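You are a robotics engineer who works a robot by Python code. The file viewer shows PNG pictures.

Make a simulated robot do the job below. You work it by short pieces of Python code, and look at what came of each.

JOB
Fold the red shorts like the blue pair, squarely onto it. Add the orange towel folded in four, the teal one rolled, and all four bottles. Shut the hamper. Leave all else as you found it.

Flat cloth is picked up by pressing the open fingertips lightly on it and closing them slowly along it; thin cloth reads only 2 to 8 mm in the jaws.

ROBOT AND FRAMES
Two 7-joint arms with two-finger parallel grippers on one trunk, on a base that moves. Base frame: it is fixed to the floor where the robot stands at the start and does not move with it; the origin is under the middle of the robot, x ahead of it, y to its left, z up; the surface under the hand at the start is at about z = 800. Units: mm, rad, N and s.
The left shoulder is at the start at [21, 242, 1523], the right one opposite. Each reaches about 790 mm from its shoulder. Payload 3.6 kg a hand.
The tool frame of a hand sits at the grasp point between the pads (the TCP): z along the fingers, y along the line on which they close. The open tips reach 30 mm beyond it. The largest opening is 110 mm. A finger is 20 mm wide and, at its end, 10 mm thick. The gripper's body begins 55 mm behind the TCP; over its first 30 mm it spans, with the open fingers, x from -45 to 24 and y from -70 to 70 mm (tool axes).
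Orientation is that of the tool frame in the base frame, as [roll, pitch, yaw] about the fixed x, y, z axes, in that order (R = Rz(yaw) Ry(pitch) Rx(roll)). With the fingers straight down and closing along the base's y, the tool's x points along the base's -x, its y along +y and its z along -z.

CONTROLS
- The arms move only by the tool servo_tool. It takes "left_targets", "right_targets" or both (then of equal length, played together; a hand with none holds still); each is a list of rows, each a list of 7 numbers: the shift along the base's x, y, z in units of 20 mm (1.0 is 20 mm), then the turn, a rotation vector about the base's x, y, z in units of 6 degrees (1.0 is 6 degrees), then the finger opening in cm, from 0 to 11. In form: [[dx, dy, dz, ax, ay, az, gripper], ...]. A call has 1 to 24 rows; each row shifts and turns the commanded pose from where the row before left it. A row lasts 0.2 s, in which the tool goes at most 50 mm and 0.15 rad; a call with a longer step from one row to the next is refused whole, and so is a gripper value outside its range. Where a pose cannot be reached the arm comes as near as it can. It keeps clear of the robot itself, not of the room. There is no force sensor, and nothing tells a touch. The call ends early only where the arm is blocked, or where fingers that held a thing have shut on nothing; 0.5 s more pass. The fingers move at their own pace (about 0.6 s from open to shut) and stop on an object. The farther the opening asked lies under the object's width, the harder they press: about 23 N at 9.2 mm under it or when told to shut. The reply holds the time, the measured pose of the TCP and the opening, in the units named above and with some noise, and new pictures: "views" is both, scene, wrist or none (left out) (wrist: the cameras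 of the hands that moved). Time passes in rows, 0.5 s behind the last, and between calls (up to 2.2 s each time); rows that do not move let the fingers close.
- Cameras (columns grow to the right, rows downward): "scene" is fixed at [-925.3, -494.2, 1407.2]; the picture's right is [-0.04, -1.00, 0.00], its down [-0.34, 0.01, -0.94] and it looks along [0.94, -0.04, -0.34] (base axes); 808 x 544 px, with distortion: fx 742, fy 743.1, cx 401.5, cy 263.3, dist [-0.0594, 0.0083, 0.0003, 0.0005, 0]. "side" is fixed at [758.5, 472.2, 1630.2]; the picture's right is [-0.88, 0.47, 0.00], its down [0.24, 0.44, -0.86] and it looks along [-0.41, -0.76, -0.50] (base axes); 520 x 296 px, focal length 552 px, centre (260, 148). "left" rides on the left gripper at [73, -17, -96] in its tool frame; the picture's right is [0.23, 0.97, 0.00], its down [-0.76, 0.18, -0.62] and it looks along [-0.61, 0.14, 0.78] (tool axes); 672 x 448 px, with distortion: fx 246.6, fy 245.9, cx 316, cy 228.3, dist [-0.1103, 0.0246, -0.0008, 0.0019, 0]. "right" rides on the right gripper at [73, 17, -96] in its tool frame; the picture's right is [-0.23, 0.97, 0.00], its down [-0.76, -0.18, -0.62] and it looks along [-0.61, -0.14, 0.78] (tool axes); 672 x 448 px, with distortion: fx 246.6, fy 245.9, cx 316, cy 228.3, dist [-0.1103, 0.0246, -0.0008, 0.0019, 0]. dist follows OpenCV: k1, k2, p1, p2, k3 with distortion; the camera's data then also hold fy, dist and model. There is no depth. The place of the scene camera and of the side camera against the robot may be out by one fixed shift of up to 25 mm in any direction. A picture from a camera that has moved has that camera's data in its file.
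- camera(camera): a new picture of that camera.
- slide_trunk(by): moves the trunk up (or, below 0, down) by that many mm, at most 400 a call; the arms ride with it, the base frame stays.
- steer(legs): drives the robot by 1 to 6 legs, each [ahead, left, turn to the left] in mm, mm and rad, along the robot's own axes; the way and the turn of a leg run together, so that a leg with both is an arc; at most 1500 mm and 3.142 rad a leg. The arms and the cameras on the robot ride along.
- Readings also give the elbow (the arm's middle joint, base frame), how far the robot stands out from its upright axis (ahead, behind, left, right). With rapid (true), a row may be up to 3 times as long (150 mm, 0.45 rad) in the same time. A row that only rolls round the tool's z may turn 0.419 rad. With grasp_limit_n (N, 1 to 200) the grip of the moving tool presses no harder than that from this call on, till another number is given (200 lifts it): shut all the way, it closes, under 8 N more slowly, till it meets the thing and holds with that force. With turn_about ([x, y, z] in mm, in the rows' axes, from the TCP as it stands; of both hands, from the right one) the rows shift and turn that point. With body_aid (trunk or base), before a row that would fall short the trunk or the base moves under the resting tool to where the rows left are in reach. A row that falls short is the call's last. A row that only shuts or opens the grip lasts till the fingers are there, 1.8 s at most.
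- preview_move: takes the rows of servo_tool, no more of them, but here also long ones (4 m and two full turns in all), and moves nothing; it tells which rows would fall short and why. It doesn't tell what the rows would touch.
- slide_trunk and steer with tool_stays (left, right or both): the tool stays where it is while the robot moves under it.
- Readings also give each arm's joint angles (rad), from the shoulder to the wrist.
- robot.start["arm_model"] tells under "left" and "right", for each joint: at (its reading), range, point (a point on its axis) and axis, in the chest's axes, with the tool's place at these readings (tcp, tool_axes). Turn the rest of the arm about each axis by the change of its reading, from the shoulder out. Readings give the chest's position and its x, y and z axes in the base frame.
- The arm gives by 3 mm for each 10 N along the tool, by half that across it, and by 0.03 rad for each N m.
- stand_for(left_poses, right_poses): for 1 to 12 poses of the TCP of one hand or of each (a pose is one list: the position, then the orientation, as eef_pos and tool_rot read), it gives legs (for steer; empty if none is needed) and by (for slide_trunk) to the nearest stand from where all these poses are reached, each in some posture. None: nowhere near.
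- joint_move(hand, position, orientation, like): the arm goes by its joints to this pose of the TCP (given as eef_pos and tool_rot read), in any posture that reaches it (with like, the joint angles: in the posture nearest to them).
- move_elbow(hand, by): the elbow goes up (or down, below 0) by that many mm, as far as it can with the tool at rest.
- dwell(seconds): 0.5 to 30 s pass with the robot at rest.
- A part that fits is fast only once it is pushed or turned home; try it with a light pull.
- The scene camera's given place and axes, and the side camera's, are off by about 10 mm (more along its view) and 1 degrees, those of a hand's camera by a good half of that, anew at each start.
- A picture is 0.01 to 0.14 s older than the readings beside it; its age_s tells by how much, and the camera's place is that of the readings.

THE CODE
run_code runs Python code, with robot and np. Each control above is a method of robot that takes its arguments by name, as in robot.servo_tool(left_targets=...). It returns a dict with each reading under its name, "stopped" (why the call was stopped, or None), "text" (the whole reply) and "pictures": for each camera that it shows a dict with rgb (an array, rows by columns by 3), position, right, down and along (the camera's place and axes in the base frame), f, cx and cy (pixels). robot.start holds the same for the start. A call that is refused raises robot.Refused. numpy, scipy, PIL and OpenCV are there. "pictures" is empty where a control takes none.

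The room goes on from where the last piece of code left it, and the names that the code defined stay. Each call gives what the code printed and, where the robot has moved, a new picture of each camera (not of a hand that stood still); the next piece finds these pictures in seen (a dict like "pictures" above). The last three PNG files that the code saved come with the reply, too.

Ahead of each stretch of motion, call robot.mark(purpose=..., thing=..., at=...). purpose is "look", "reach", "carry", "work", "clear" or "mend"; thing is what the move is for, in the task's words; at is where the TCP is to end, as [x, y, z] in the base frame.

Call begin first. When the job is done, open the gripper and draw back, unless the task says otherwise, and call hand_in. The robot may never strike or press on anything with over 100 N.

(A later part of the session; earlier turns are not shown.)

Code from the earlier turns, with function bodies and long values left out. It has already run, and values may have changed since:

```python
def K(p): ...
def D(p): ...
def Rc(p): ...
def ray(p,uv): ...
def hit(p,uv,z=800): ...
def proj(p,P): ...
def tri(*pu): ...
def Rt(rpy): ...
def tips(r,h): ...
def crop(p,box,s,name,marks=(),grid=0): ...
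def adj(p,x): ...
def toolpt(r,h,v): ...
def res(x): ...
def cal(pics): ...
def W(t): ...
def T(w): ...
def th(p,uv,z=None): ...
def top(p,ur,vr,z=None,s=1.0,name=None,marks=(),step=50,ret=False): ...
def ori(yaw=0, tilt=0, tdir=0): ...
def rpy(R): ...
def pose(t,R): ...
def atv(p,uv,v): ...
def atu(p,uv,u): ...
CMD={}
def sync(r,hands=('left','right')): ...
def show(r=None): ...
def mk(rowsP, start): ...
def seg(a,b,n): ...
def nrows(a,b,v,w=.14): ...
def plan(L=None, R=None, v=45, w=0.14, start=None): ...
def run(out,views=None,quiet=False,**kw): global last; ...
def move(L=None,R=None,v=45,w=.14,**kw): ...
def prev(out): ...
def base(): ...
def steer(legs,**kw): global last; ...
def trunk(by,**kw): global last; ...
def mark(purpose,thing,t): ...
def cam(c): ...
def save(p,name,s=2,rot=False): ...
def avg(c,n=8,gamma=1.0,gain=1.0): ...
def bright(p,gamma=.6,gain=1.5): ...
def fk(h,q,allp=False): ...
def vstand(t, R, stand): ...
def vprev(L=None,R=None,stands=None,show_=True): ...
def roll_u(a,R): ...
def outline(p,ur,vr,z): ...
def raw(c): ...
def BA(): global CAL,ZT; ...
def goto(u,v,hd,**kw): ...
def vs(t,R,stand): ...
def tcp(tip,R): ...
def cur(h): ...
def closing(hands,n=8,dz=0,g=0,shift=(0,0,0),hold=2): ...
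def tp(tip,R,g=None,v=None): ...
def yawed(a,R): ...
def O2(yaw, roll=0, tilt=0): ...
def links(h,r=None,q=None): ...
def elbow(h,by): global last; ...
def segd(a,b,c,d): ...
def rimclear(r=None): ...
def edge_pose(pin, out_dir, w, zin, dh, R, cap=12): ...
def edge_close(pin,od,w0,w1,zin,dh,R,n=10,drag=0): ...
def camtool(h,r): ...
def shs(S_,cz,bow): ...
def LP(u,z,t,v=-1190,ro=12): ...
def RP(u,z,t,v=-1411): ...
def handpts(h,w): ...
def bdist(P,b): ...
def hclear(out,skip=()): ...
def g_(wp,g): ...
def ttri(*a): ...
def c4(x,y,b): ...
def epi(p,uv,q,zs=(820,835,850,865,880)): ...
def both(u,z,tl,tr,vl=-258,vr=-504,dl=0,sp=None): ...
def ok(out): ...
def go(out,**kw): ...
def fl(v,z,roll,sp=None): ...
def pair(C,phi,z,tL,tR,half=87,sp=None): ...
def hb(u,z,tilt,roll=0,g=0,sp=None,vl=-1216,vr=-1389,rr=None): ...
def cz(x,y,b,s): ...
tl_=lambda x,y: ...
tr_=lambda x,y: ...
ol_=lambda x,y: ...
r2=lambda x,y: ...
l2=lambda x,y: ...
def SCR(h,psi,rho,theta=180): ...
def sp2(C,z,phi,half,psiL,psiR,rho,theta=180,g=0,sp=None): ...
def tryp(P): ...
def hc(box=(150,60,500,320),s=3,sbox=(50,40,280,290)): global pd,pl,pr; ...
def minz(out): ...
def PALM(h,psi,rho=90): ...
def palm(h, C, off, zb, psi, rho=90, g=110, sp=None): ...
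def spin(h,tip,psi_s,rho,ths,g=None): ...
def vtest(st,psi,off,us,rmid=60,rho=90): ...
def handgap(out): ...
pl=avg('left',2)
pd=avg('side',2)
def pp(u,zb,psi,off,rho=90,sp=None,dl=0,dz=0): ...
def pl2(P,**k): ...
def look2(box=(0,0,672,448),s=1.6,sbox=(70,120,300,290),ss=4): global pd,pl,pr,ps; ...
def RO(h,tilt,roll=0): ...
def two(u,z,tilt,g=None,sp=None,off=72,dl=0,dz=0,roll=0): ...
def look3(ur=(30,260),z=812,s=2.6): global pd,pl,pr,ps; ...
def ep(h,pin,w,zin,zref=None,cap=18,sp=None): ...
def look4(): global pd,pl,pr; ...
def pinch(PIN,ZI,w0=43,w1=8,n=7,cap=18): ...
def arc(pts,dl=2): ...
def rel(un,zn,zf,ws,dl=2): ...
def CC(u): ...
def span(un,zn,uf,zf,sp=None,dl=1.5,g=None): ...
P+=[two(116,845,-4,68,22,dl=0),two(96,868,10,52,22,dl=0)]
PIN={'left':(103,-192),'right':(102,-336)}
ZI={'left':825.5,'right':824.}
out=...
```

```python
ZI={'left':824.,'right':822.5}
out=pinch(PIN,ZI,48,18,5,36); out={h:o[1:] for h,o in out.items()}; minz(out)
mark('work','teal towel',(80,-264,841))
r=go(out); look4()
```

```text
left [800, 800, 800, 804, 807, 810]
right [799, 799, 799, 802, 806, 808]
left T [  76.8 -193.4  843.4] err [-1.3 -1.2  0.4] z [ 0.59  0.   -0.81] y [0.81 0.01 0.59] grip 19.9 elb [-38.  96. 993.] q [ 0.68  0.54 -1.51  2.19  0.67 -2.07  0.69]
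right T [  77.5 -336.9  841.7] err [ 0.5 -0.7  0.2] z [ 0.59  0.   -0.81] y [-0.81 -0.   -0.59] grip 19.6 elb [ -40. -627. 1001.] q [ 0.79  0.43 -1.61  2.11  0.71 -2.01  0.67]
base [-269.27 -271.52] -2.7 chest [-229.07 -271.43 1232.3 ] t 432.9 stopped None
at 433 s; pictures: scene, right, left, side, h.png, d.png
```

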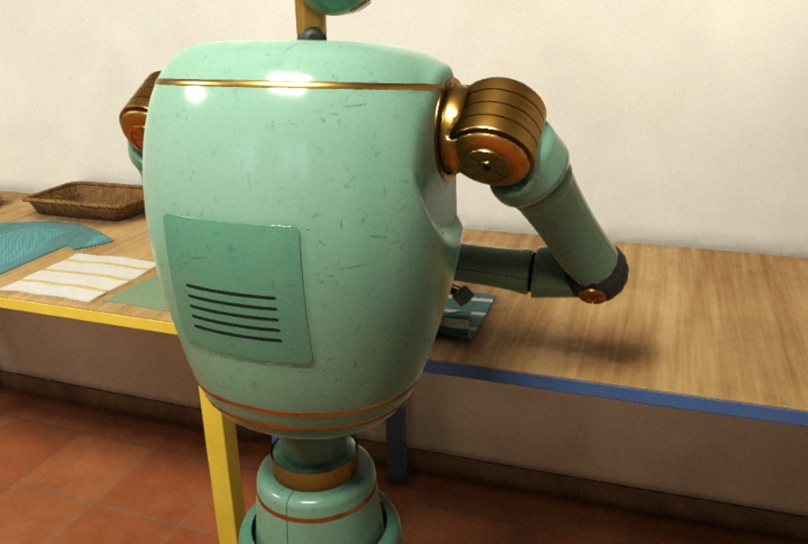

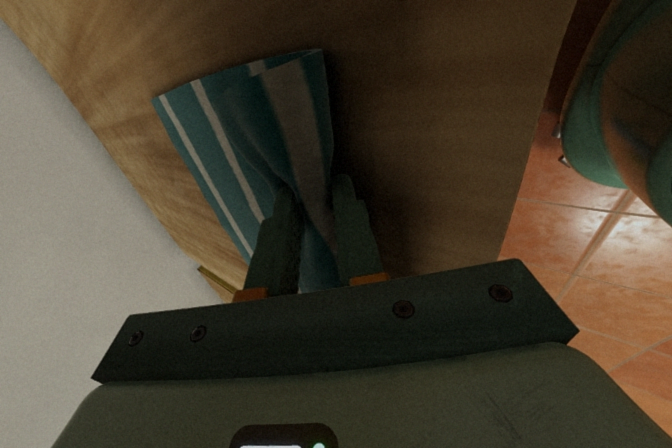

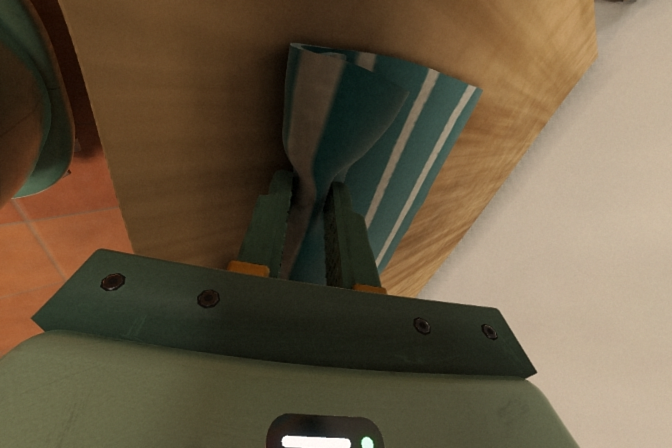

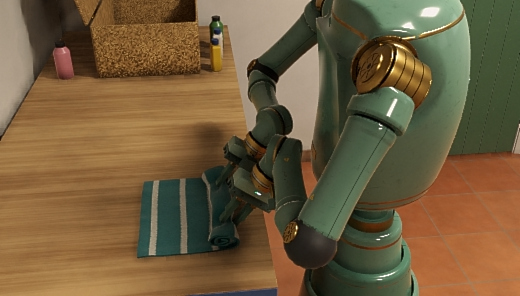

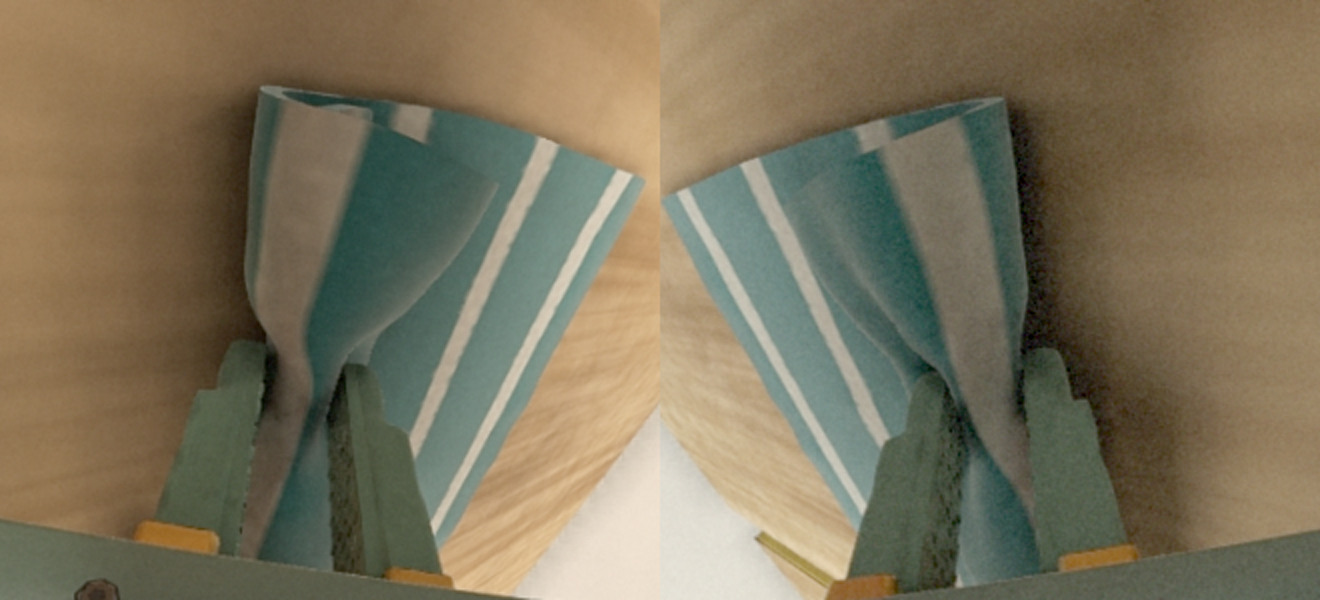

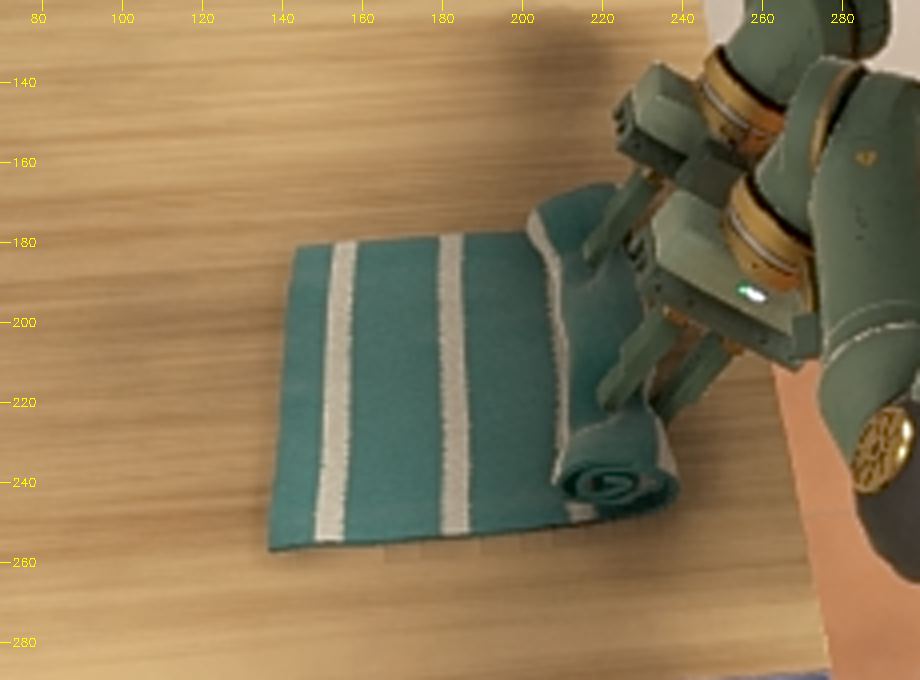

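```python
out=arc([(90,826,22,14),(96,834,5,14),(116,839,-15,14),(140,836,-30,14),(156,829,-38,10)],dl=0); minz(out)
mark('work','teal towel',(174,-264,852))
r=go(out); look4()
```

```text
left [814, 818, 822, 825, 829, 834, 836, 836, 836, 834, 832, 830, 827, 824, 821]
right [812, 816, 820, 824, 828, 832, 834, 834, 835, 832, 830, 828, 826, 823, 820]
left T [ 172.9 -192.8  854.8] err [-1.  -1.   0.7] z [-0.61 -0.01 -0.79] y [ 0.79  0.01 -0.61] grip 15.8 elb [  70.  -12. 1068.] q [ 1.1   0.19 -1.24  0.96  2.37 -2.4   0.15]
right T [ 176.1 -336.1  852.4] err [ 1.  -0.4 -0.2] z [-0.62 -0.01 -0.79] y [-0.79 -0.    0.62] grip 18.6 elb [  55. -477. 1087.] q [ 1.17 -0.07 -1.29  0.61  2.32 -2.39 -0.03]
base [-269.27 -271.52] -2.7 chest [-228.44 -271.4  1232.2 ] t 436.6 stopped None
at 437 s; pictures: scene, right, left, side, h.png, d.png
```

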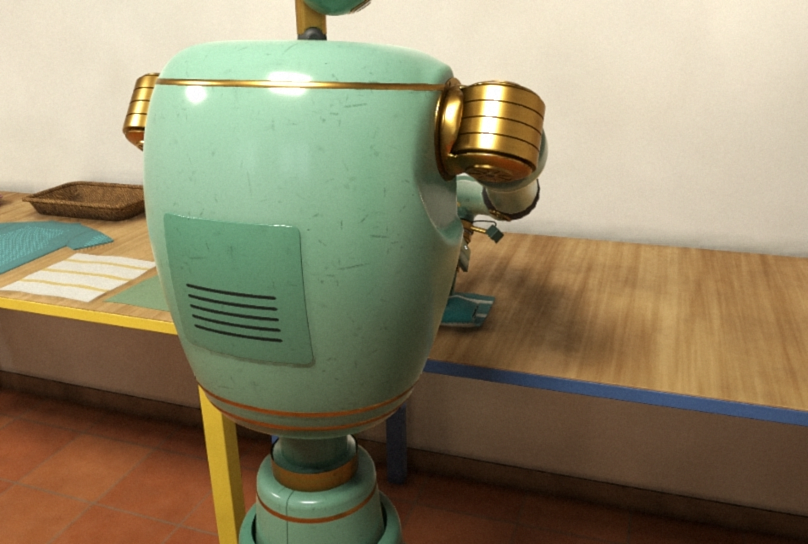

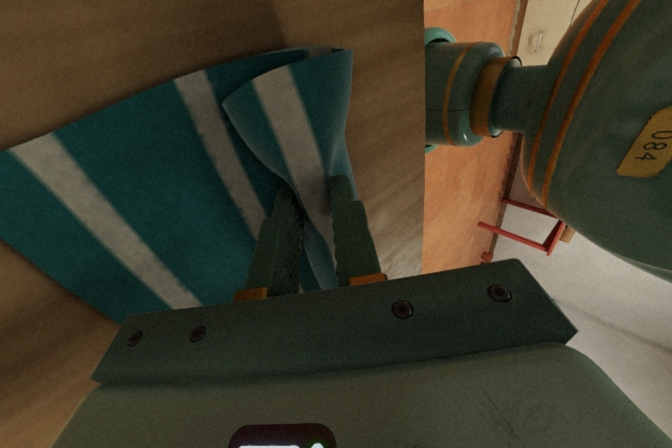

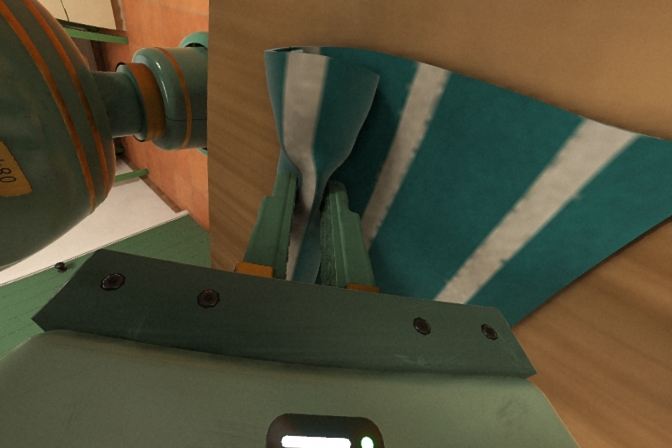

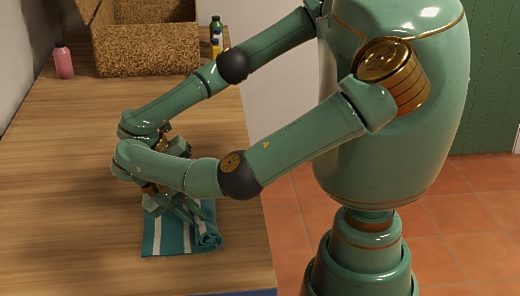

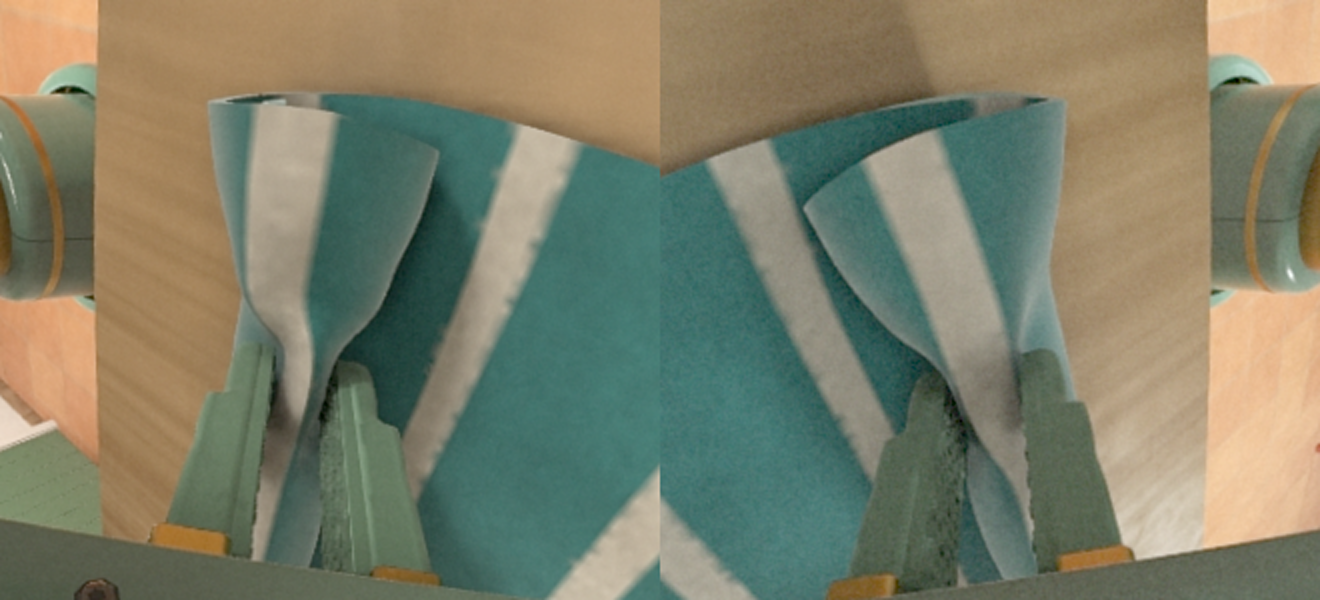

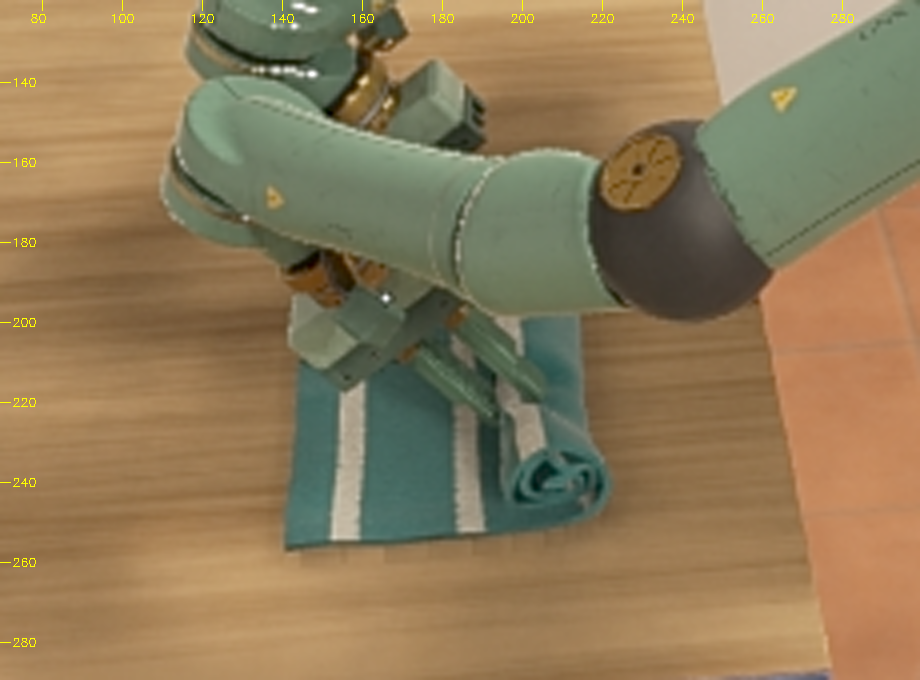

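```python
P=[span(149,835,uf,zf,25,dl=0) for uf,zf in((169,821),(180,821),(192,823))]
P+=[two(166,856,-6,48,22,dl=0),two(128,872,20,50,24,dl=0)]
out=pl2(P,v=20,w=.14); minz(out)
mark('reach','teal towel',(118,-264,900))
r=go(out); look3(ur=(60,300),z=820,s=2.4)
```

```text
left [816, 817, 818, 819, 821, 837, 853, 860, 860, 860, 861]
right [815, 815, 816, 818, 820, 836, 852, 859, 859, 859, 860]
left T [ 117.1 -193.   902.7] err [ 0.  -0.7  1. ] z [ 0.34  0.   -0.94] y [0.94 0.01 0.34] grip 50.9 elb [  14.   89. 1033.] q [ 0.89  0.52 -1.29  2.17  1.35 -2.21  0.67]
right T [ 119.5 -336.6  900.3] err [ 1.1 -0.3  0.1] z [ 0.34  0.   -0.94] y [-0.94 -0.01 -0.34] grip 50.7 elb [  14. -622. 1053.] q [ 1.03  0.41 -1.44  2.06  1.33 -2.08  0.6 ]
base [-269.27 -271.52] -2.7 chest [-228.75 -271.42 1232.5 ] t 439.9 stopped None
at 440 s; pictures: scene, right, left, side, h.png, d.png
```

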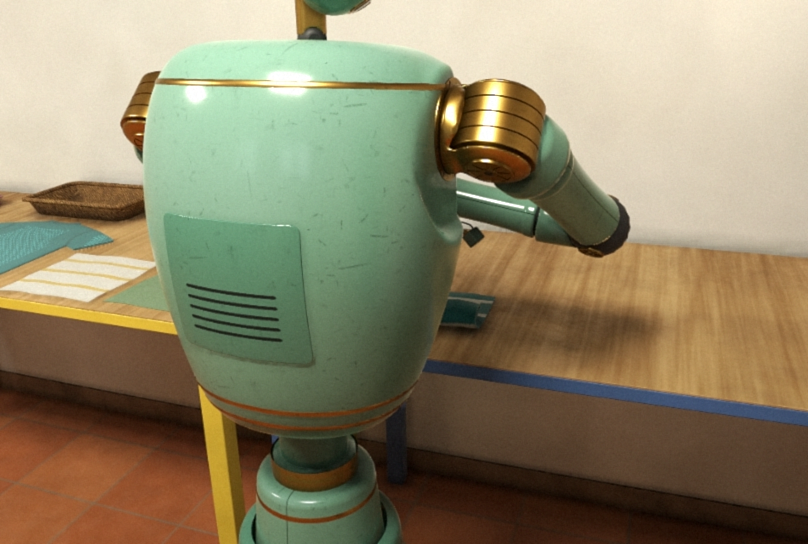

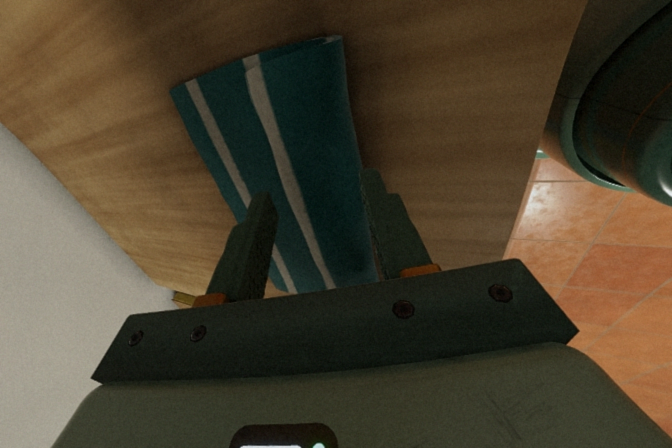

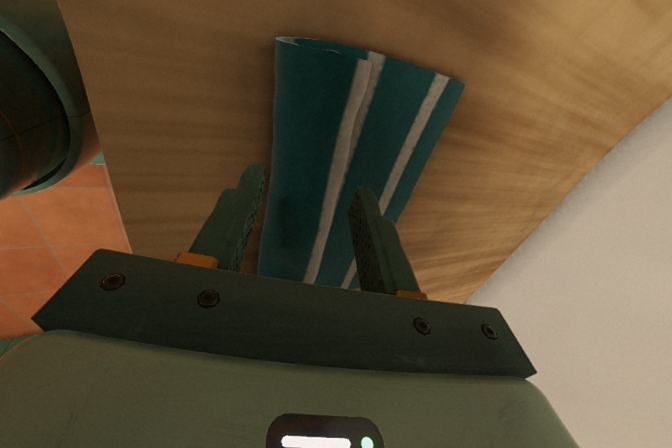

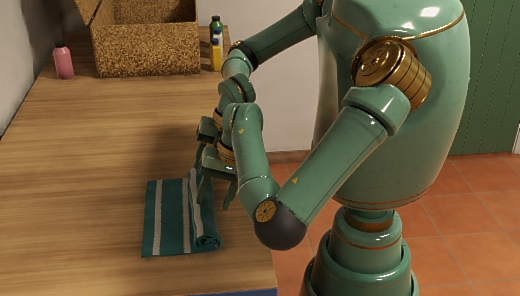

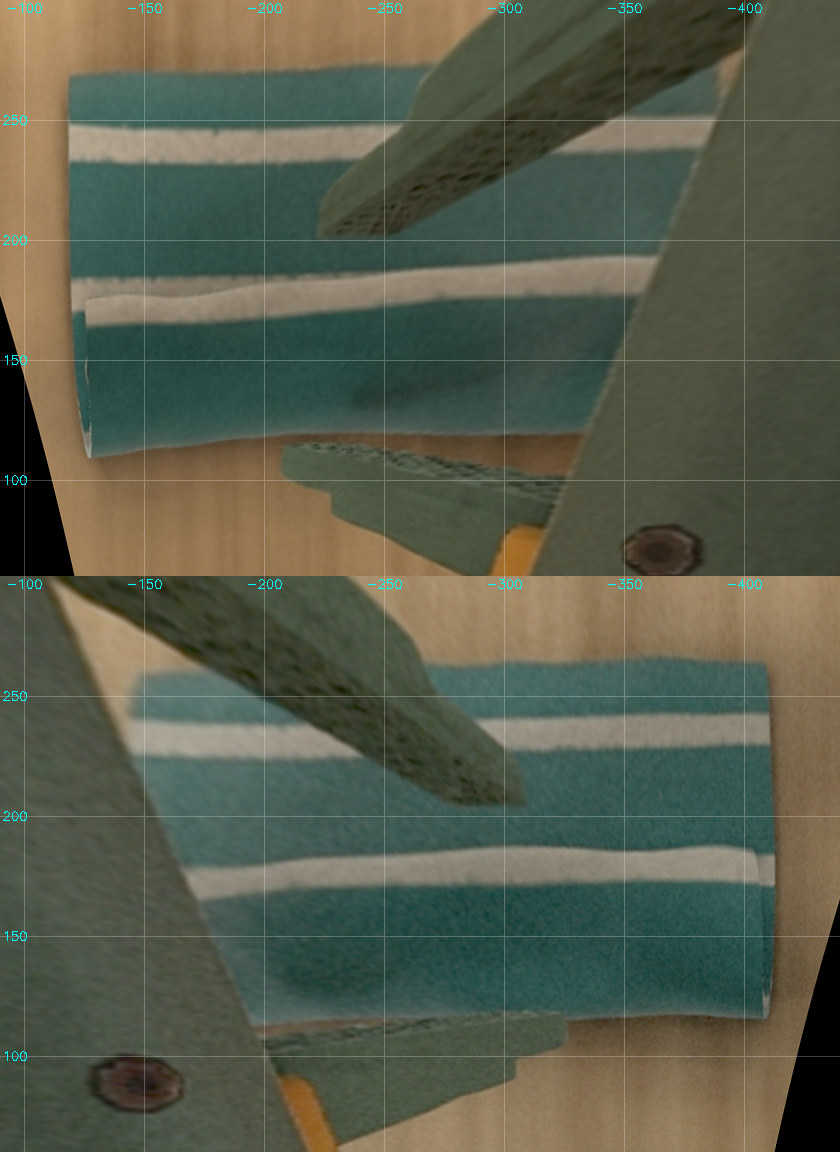

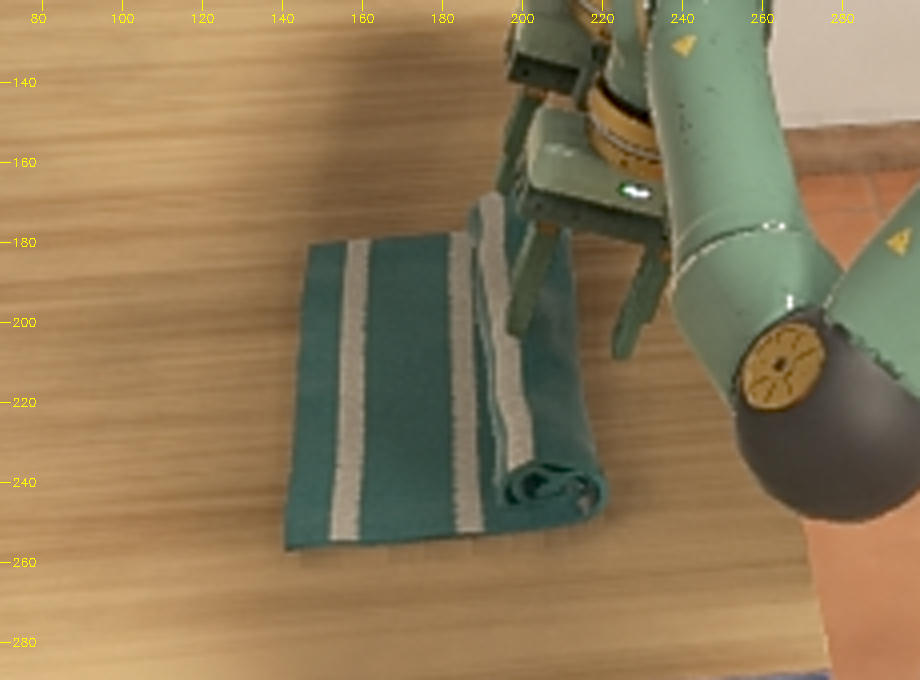

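```python
PIN={'left':(146,-192),'right':(145,-336)}; ZI={'left':827.,'right':825.5}
out=plan(**{k:[ep(h,PIN[h],48,ZI[h]+22,ZI[h],cap=30),ep(h,PIN[h],48,ZI[h],sp=8,cap=30)] for k,h in(('L','left'),('R','right'))},v=25)
minz(out); mark('reach','teal towel',(112,-264,842))
r=go(out)
ez=[T(np.array(r[h+'_eef_pos']))[2]-T(CMD[h][0])[2] for h in('left','right')]; print(ez)
if max(ez)<3:
    ZI={'left':826.,'right':824.5}
    out=pinch(PIN,ZI,48,18,5,36); out={h:o[1:] for h,o in out.items()}
    mark('work','teal towel',(120,-264,843)); r=go(out)
look4()
```

```text
left [842, 822, 815, 808, 800]
right [840, 821, 813, 806, 799]
left T [ 110.6 -192.3  844.1] err [-0.4  0.   1.2] z [ 0.46  0.   -0.89] y [0.89 0.01 0.46] grip 48.3 elb [ -15.   94. 1009.] q [ 0.77  0.53 -1.41  2.1   0.91 -1.98  0.57]
right T [ 110.6 -336.6  841.5] err [ 0.6 -0.3  0.1] z [ 0.45  0.   -0.89] y [-0.89 -0.01 -0.45] grip 47.9 elb [ -13. -624. 1024.] q [ 0.91  0.42 -1.54  2.    0.95 -1.9   0.55]
base [-269.27 -271.52] -2.7 chest [-228.97 -271.4  1232.6 ] t 441.3 stopped None
[np.float64(1.244280821720963), np.float64(0.14428082172094037)]
left T [ 120.4 -192.2  847. ] err [-0.7 -0.   2. ] z [ 0.59  0.   -0.81] y [0.81 0.01 0.59] grip 17.1 elb [ -19.   95. 1006.] q [ 0.75  0.54 -1.45  2.1   0.71 -1.96  0.59]
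right T [ 120.4 -336.4  843.9] err [ 0.3 -0.2  0.4] z [ 0.59  0.   -0.81] y [-0.81 -0.01 -0.59] grip 11.2 elb [ -18. -625. 1019.] q [ 0.89  0.42 -1.59  2.01  0.74 -1.89  0.58]
base [-269.27 -271.52] -2.7 chest [-229.2  -271.38 1232.6 ] t 444.2 stopped None
at 444 s; pictures: scene, right, left, side, h.png, d.png
```

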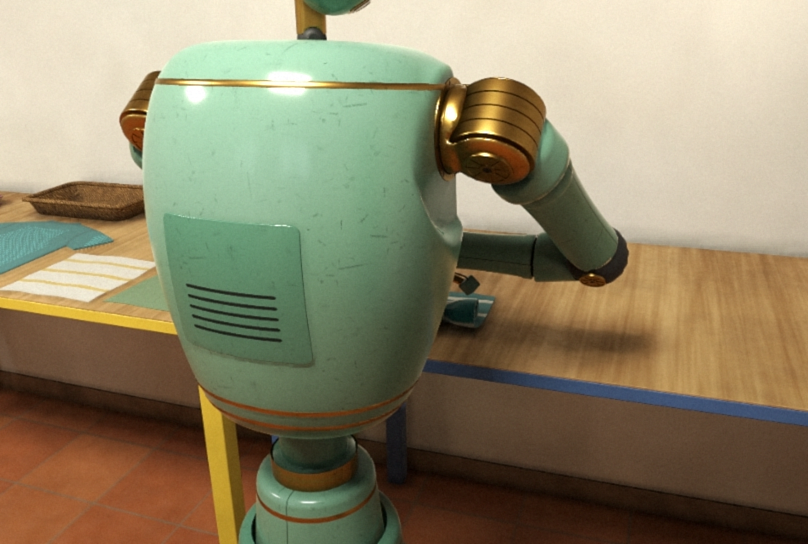

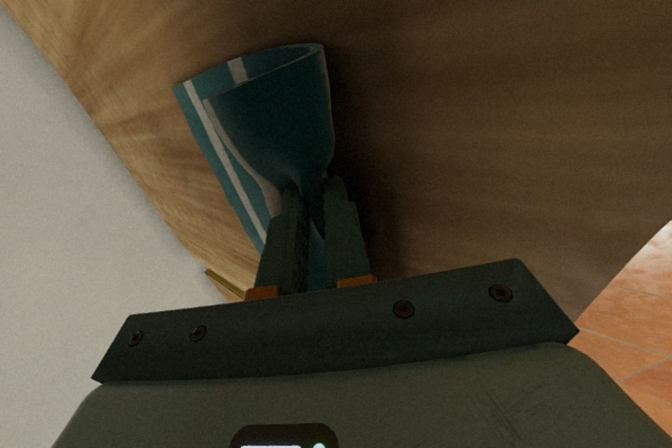

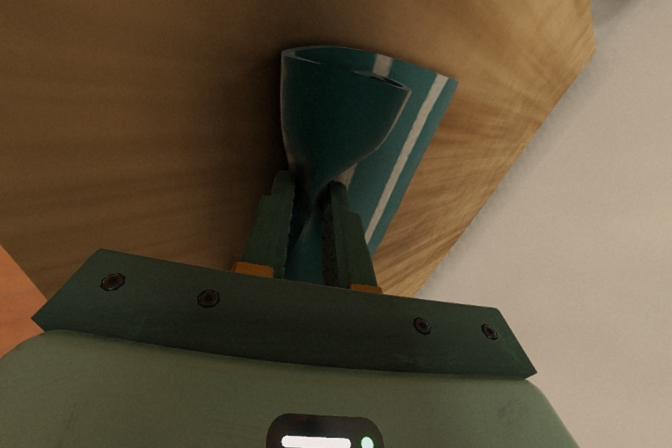

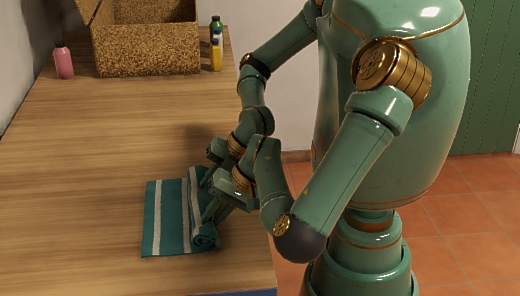

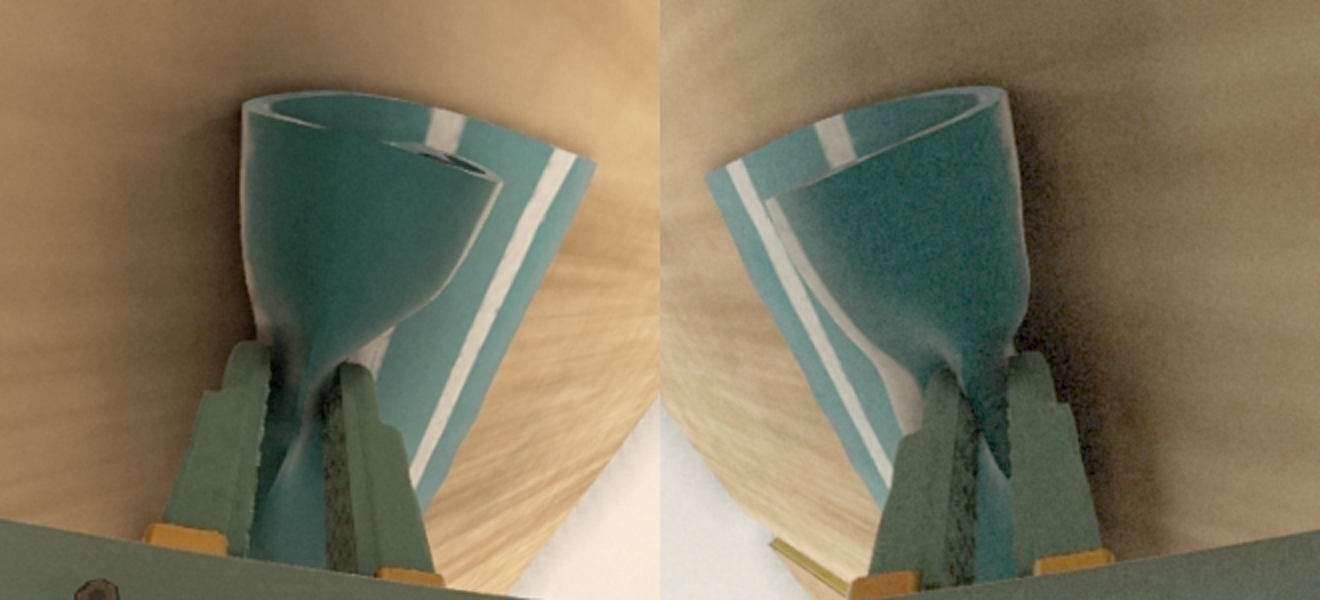

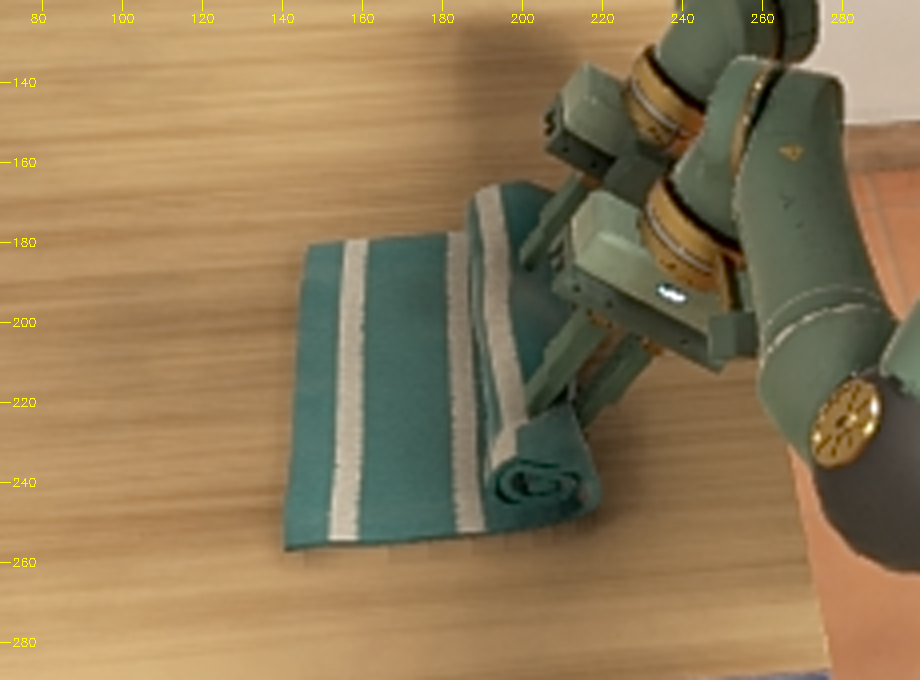

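```python
out=arc([(112,826,29,16),(85,829,21,16),(91,837,5,14),(112,842,-14,14),(138,839,-28,14),(160,830,-35,10)],dl=0); minz(out)
mark('work','teal towel',(177,-264,855))
r=go(out); look4()
```

```text
left [816, 820, 823, 825, 829, 833, 837, 839, 839, 840, 837, 835, 833, 830, 826, 823]
right [815, 819, 821, 823, 827, 831, 835, 837, 838, 838, 836, 834, 832, 828, 825, 821]
left T [ 175.5 -192.8  857.5] err [-1.1 -1.   1.4] z [-0.57 -0.01 -0.82] y [ 0.82  0.   -0.57] grip 11.0 elb [  68.   -7. 1066.] q [ 1.09  0.2  -1.21  1.01  2.31 -2.38  0.16]
right T [ 178.1 -336.3  855.4] err [ 0.2 -0.6  0.8] z [-0.58 -0.   -0.82] y [-0.82 -0.01  0.58] grip 10.4 elb [  56. -493. 1086.] q [ 1.17 -0.02 -1.31  0.72  2.29 -2.33 -0.02]
base [-269.31 -271.42] -2.7 chest [-229.14 -271.25 1232.6 ] t 447.8 stopped None
at 448 s; pictures: scene, right, left, side, h.png, d.png
```

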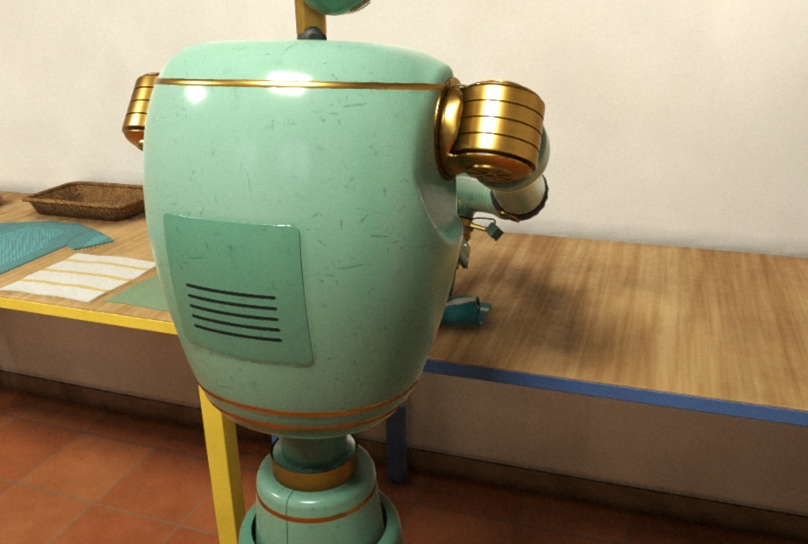

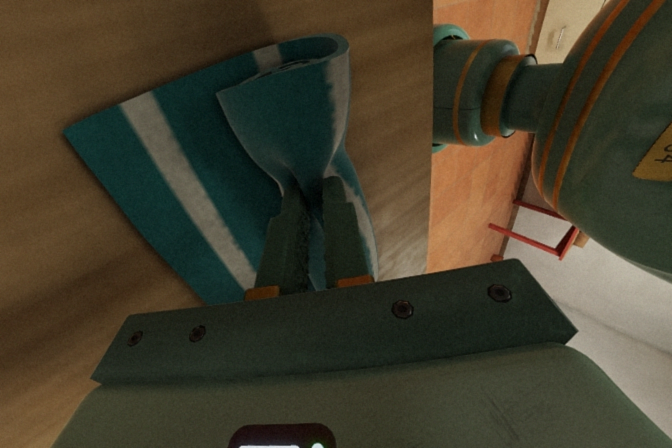

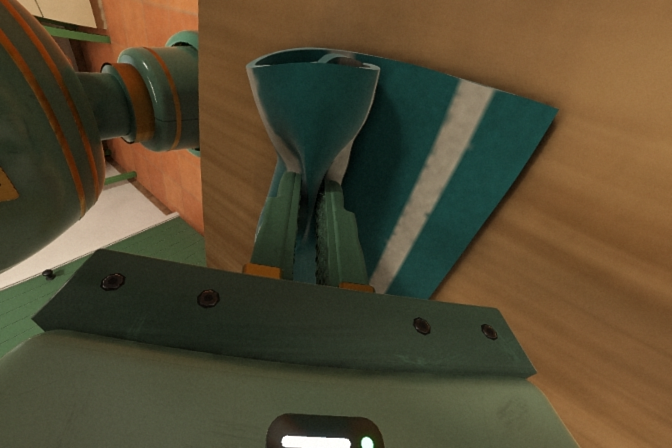

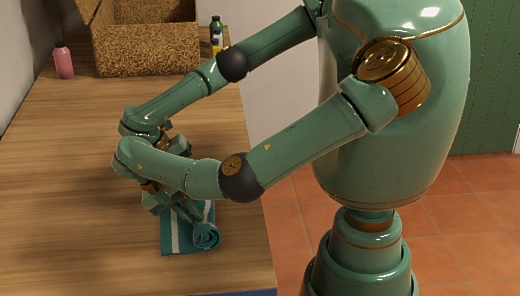

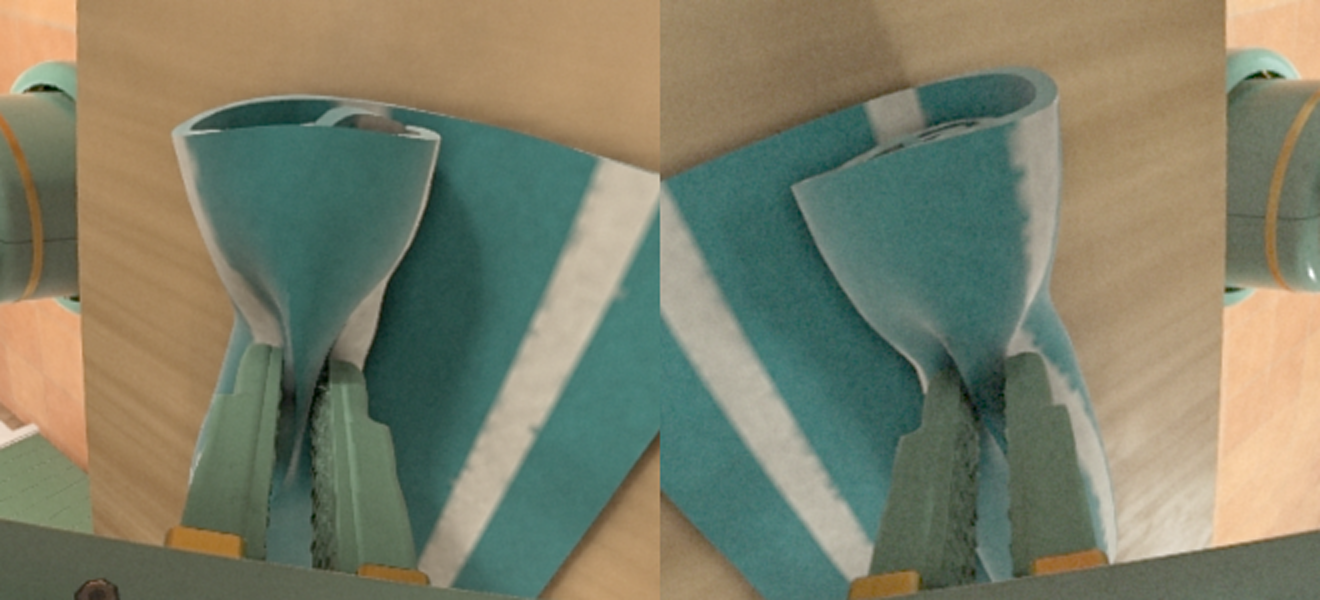

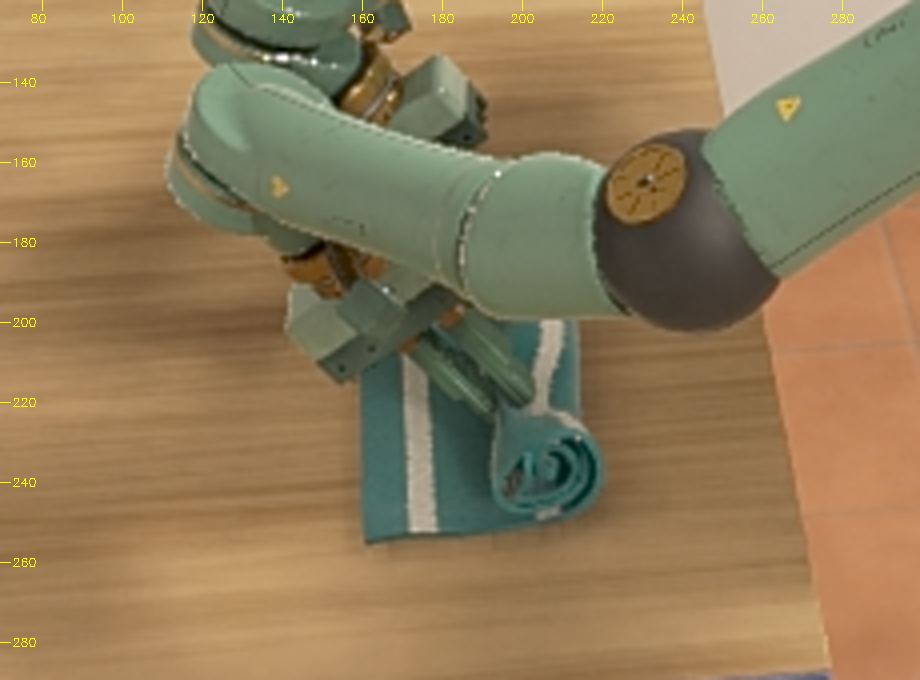

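```python
P=[span(156,835,uf,zf,25,dl=0) for uf,zf in((172,824),(183,824),(194,826))]
P+=[two(172,860,-8,36,22,dl=0),two(128,868,14,14,24,dl=0)]
out=pl2(P,v=20,w=.14); minz(out)
mark('reach','teal towel',(121,-264,897))
r=go(out); look3(ur=(60,260),z=825,s=2.6)
```

```text
left [819, 820, 821, 823, 825, 841, 857, 863, 863, 865]
right [818, 818, 820, 821, 823, 839, 856, 861, 862, 863]
left T [ 119.2 -193.3  899.8] err [-0.9 -1.1  1.2] z [ 0.25 -0.   -0.97] y [0.97 0.01 0.25] grip 13.7 elb [  19.   88. 1039.] q [ 0.91  0.51 -1.26  2.11  1.46 -2.19  0.62]
right T [ 121.9 -337.3  897.3] err [ 0.5 -1.   0.2] z [ 0.24  0.   -0.97] y [-0.97 -0.01 -0.24] grip 16.1 elb [  20. -621. 1063.] q [ 1.06  0.4  -1.42  1.99  1.45 -2.04  0.54]
base [-269.27 -271.52] -2.7 chest [-229.31 -271.63 1233.1 ] t 450.6 stopped None
at 451 s; pictures: scene, right, left, side, h.png, d.png
```

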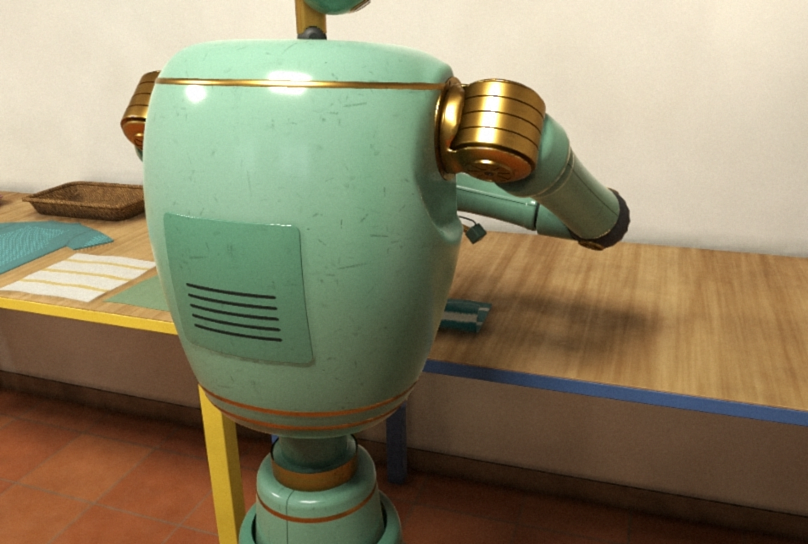

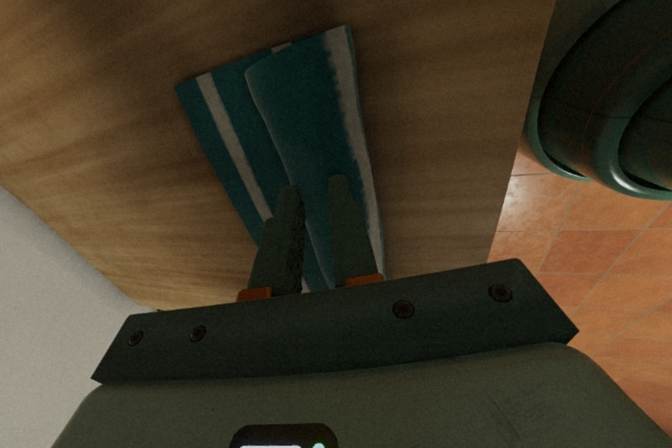

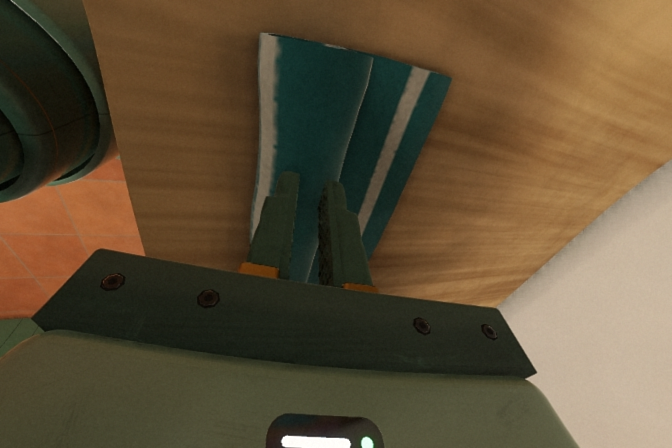

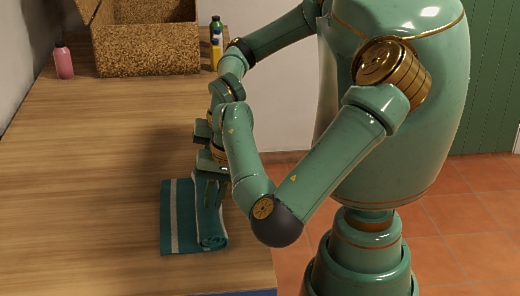

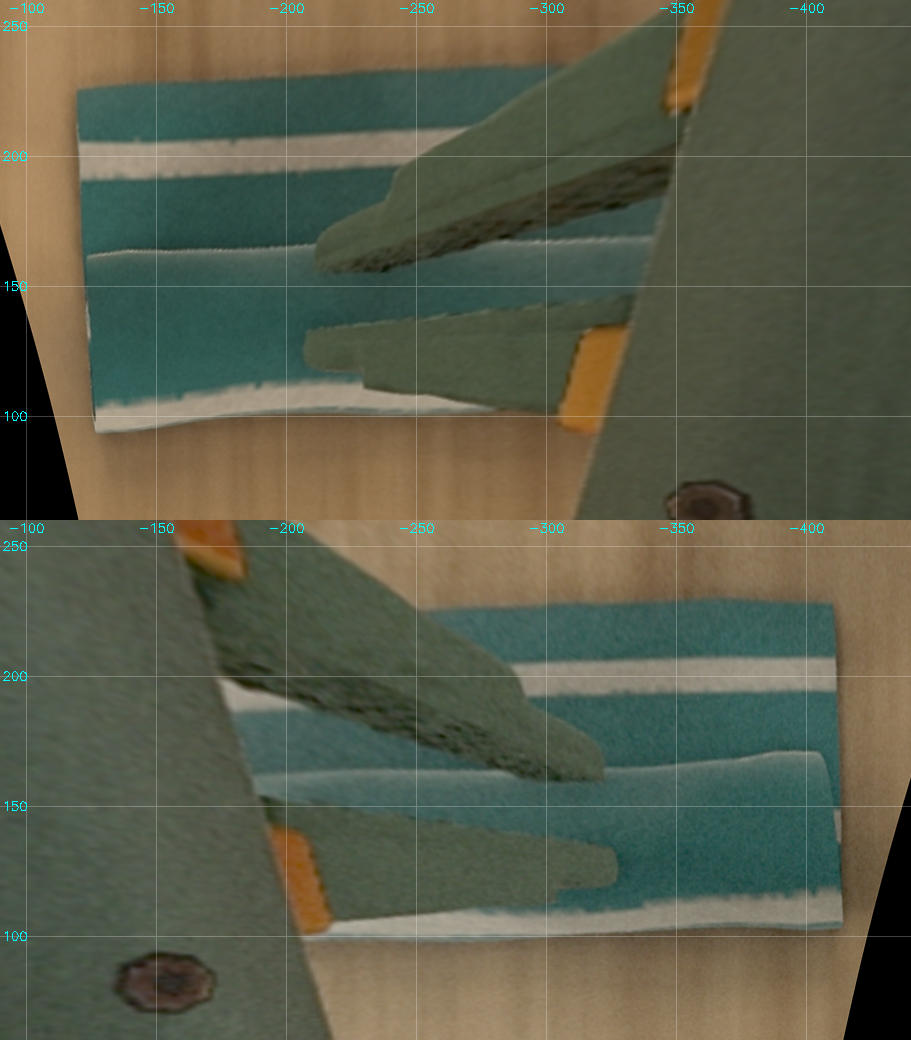

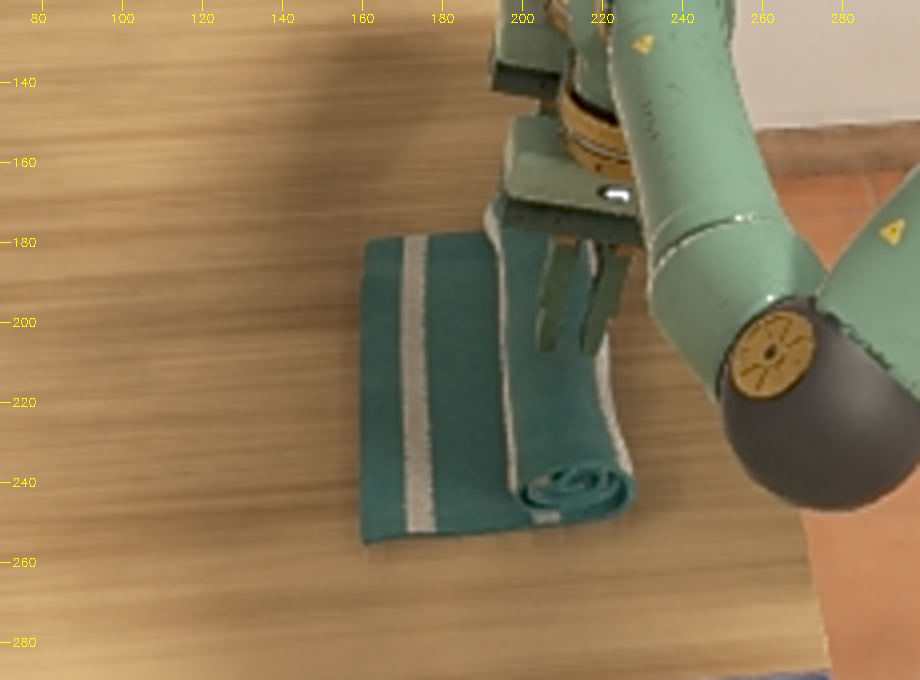

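```python
crop(bright(pd,.6,1.2),(150,205,240,265),11,'d.png',grid=10)
print(atv(pd,(214,234.5),-124),atv(pd,(214,250.5),-121),atv(pd,(228,243),-124),atv(pd,(198,243),-124))
print(ttri((pl,(372,58)),(pd,(197,238))))
```

```text
[[ 121.64 -124.    842.72]] [[ 123.54 -121.    800.53]] [[  92.22 -124.    816.33]] [[ 157.14 -124.    822.31]]
(array([ 157.5, -124.3,  835.3]), [1.2, 1.2])
at 451 s; pictures: d.png
```

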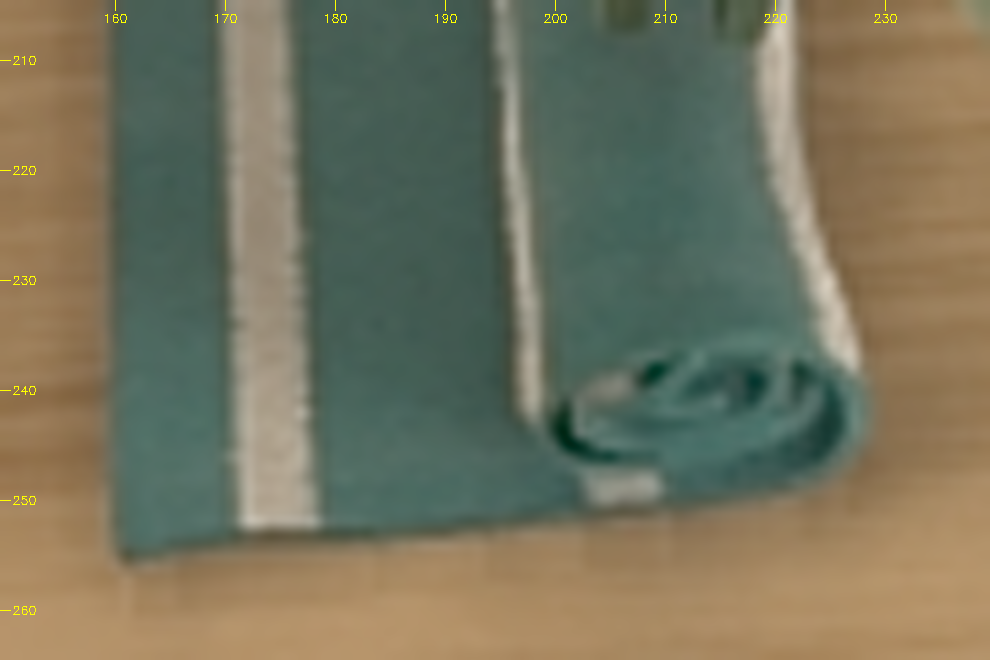

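```python
P=[two(104,850,30,14,16,dl=-1),two(110,831,36,14,10,dl=-1)]
for thd,t in((-30,26),(-10,15),(10,3),(30,-8),(50,-18),(62,-22)):
    a=np.radians(thd); c=132+27*np.radians(thd+52)
    P.append(two(c+27*np.sin(a),820+16*np.cos(a)+(2 if thd>20 else 0),t,14,13,dl=-1))
out=pl2(P,v=20,w=.14); minz(out); print([np.round(T(o[0])).tolist() for o in out['right']][-3:])
mark('work','teal towel',(220,-264,857))
r=go(out); look4()
```

```text
left [857, 850, 842, 836, 829, 822, 825, 827, 830, 832, 834, 836, 836, 834, 831, 828, 824]
right [856, 848, 841, 834, 827, 821, 823, 826, 828, 831, 832, 834, 834, 833, 830, 827, 823]
[[201.0, -336.0, 863.0], [212.0, -335.0, 861.0], [222.0, -335.0, 857.0]]
left T [ 218.1 -192.1  860.9] err [-1.1 -0.7  2.1] z [-0.38 -0.01 -0.93] y [ 0.93  0.   -0.38] grip 13.7 elb [  73.   -2. 1076.] q [ 1.13  0.22 -1.2   1.05  2.04 -2.19  0.02]
right T [ 222.  -336.1  857.9] err [-0.5 -0.7  0.6] z [-0.37 -0.   -0.93] y [-0.93 -0.    0.37] grip 13.1 elb [  62. -498. 1097.] q [ 1.22 -0.   -1.33  0.77  2.03 -2.09 -0.16]
base [-269.27 -271.52] -2.7 chest [-228.85 -271.99 1232.7 ] t 454.6 stopped None
at 455 s; pictures: scene, right, left, side, h.png, d.png
```

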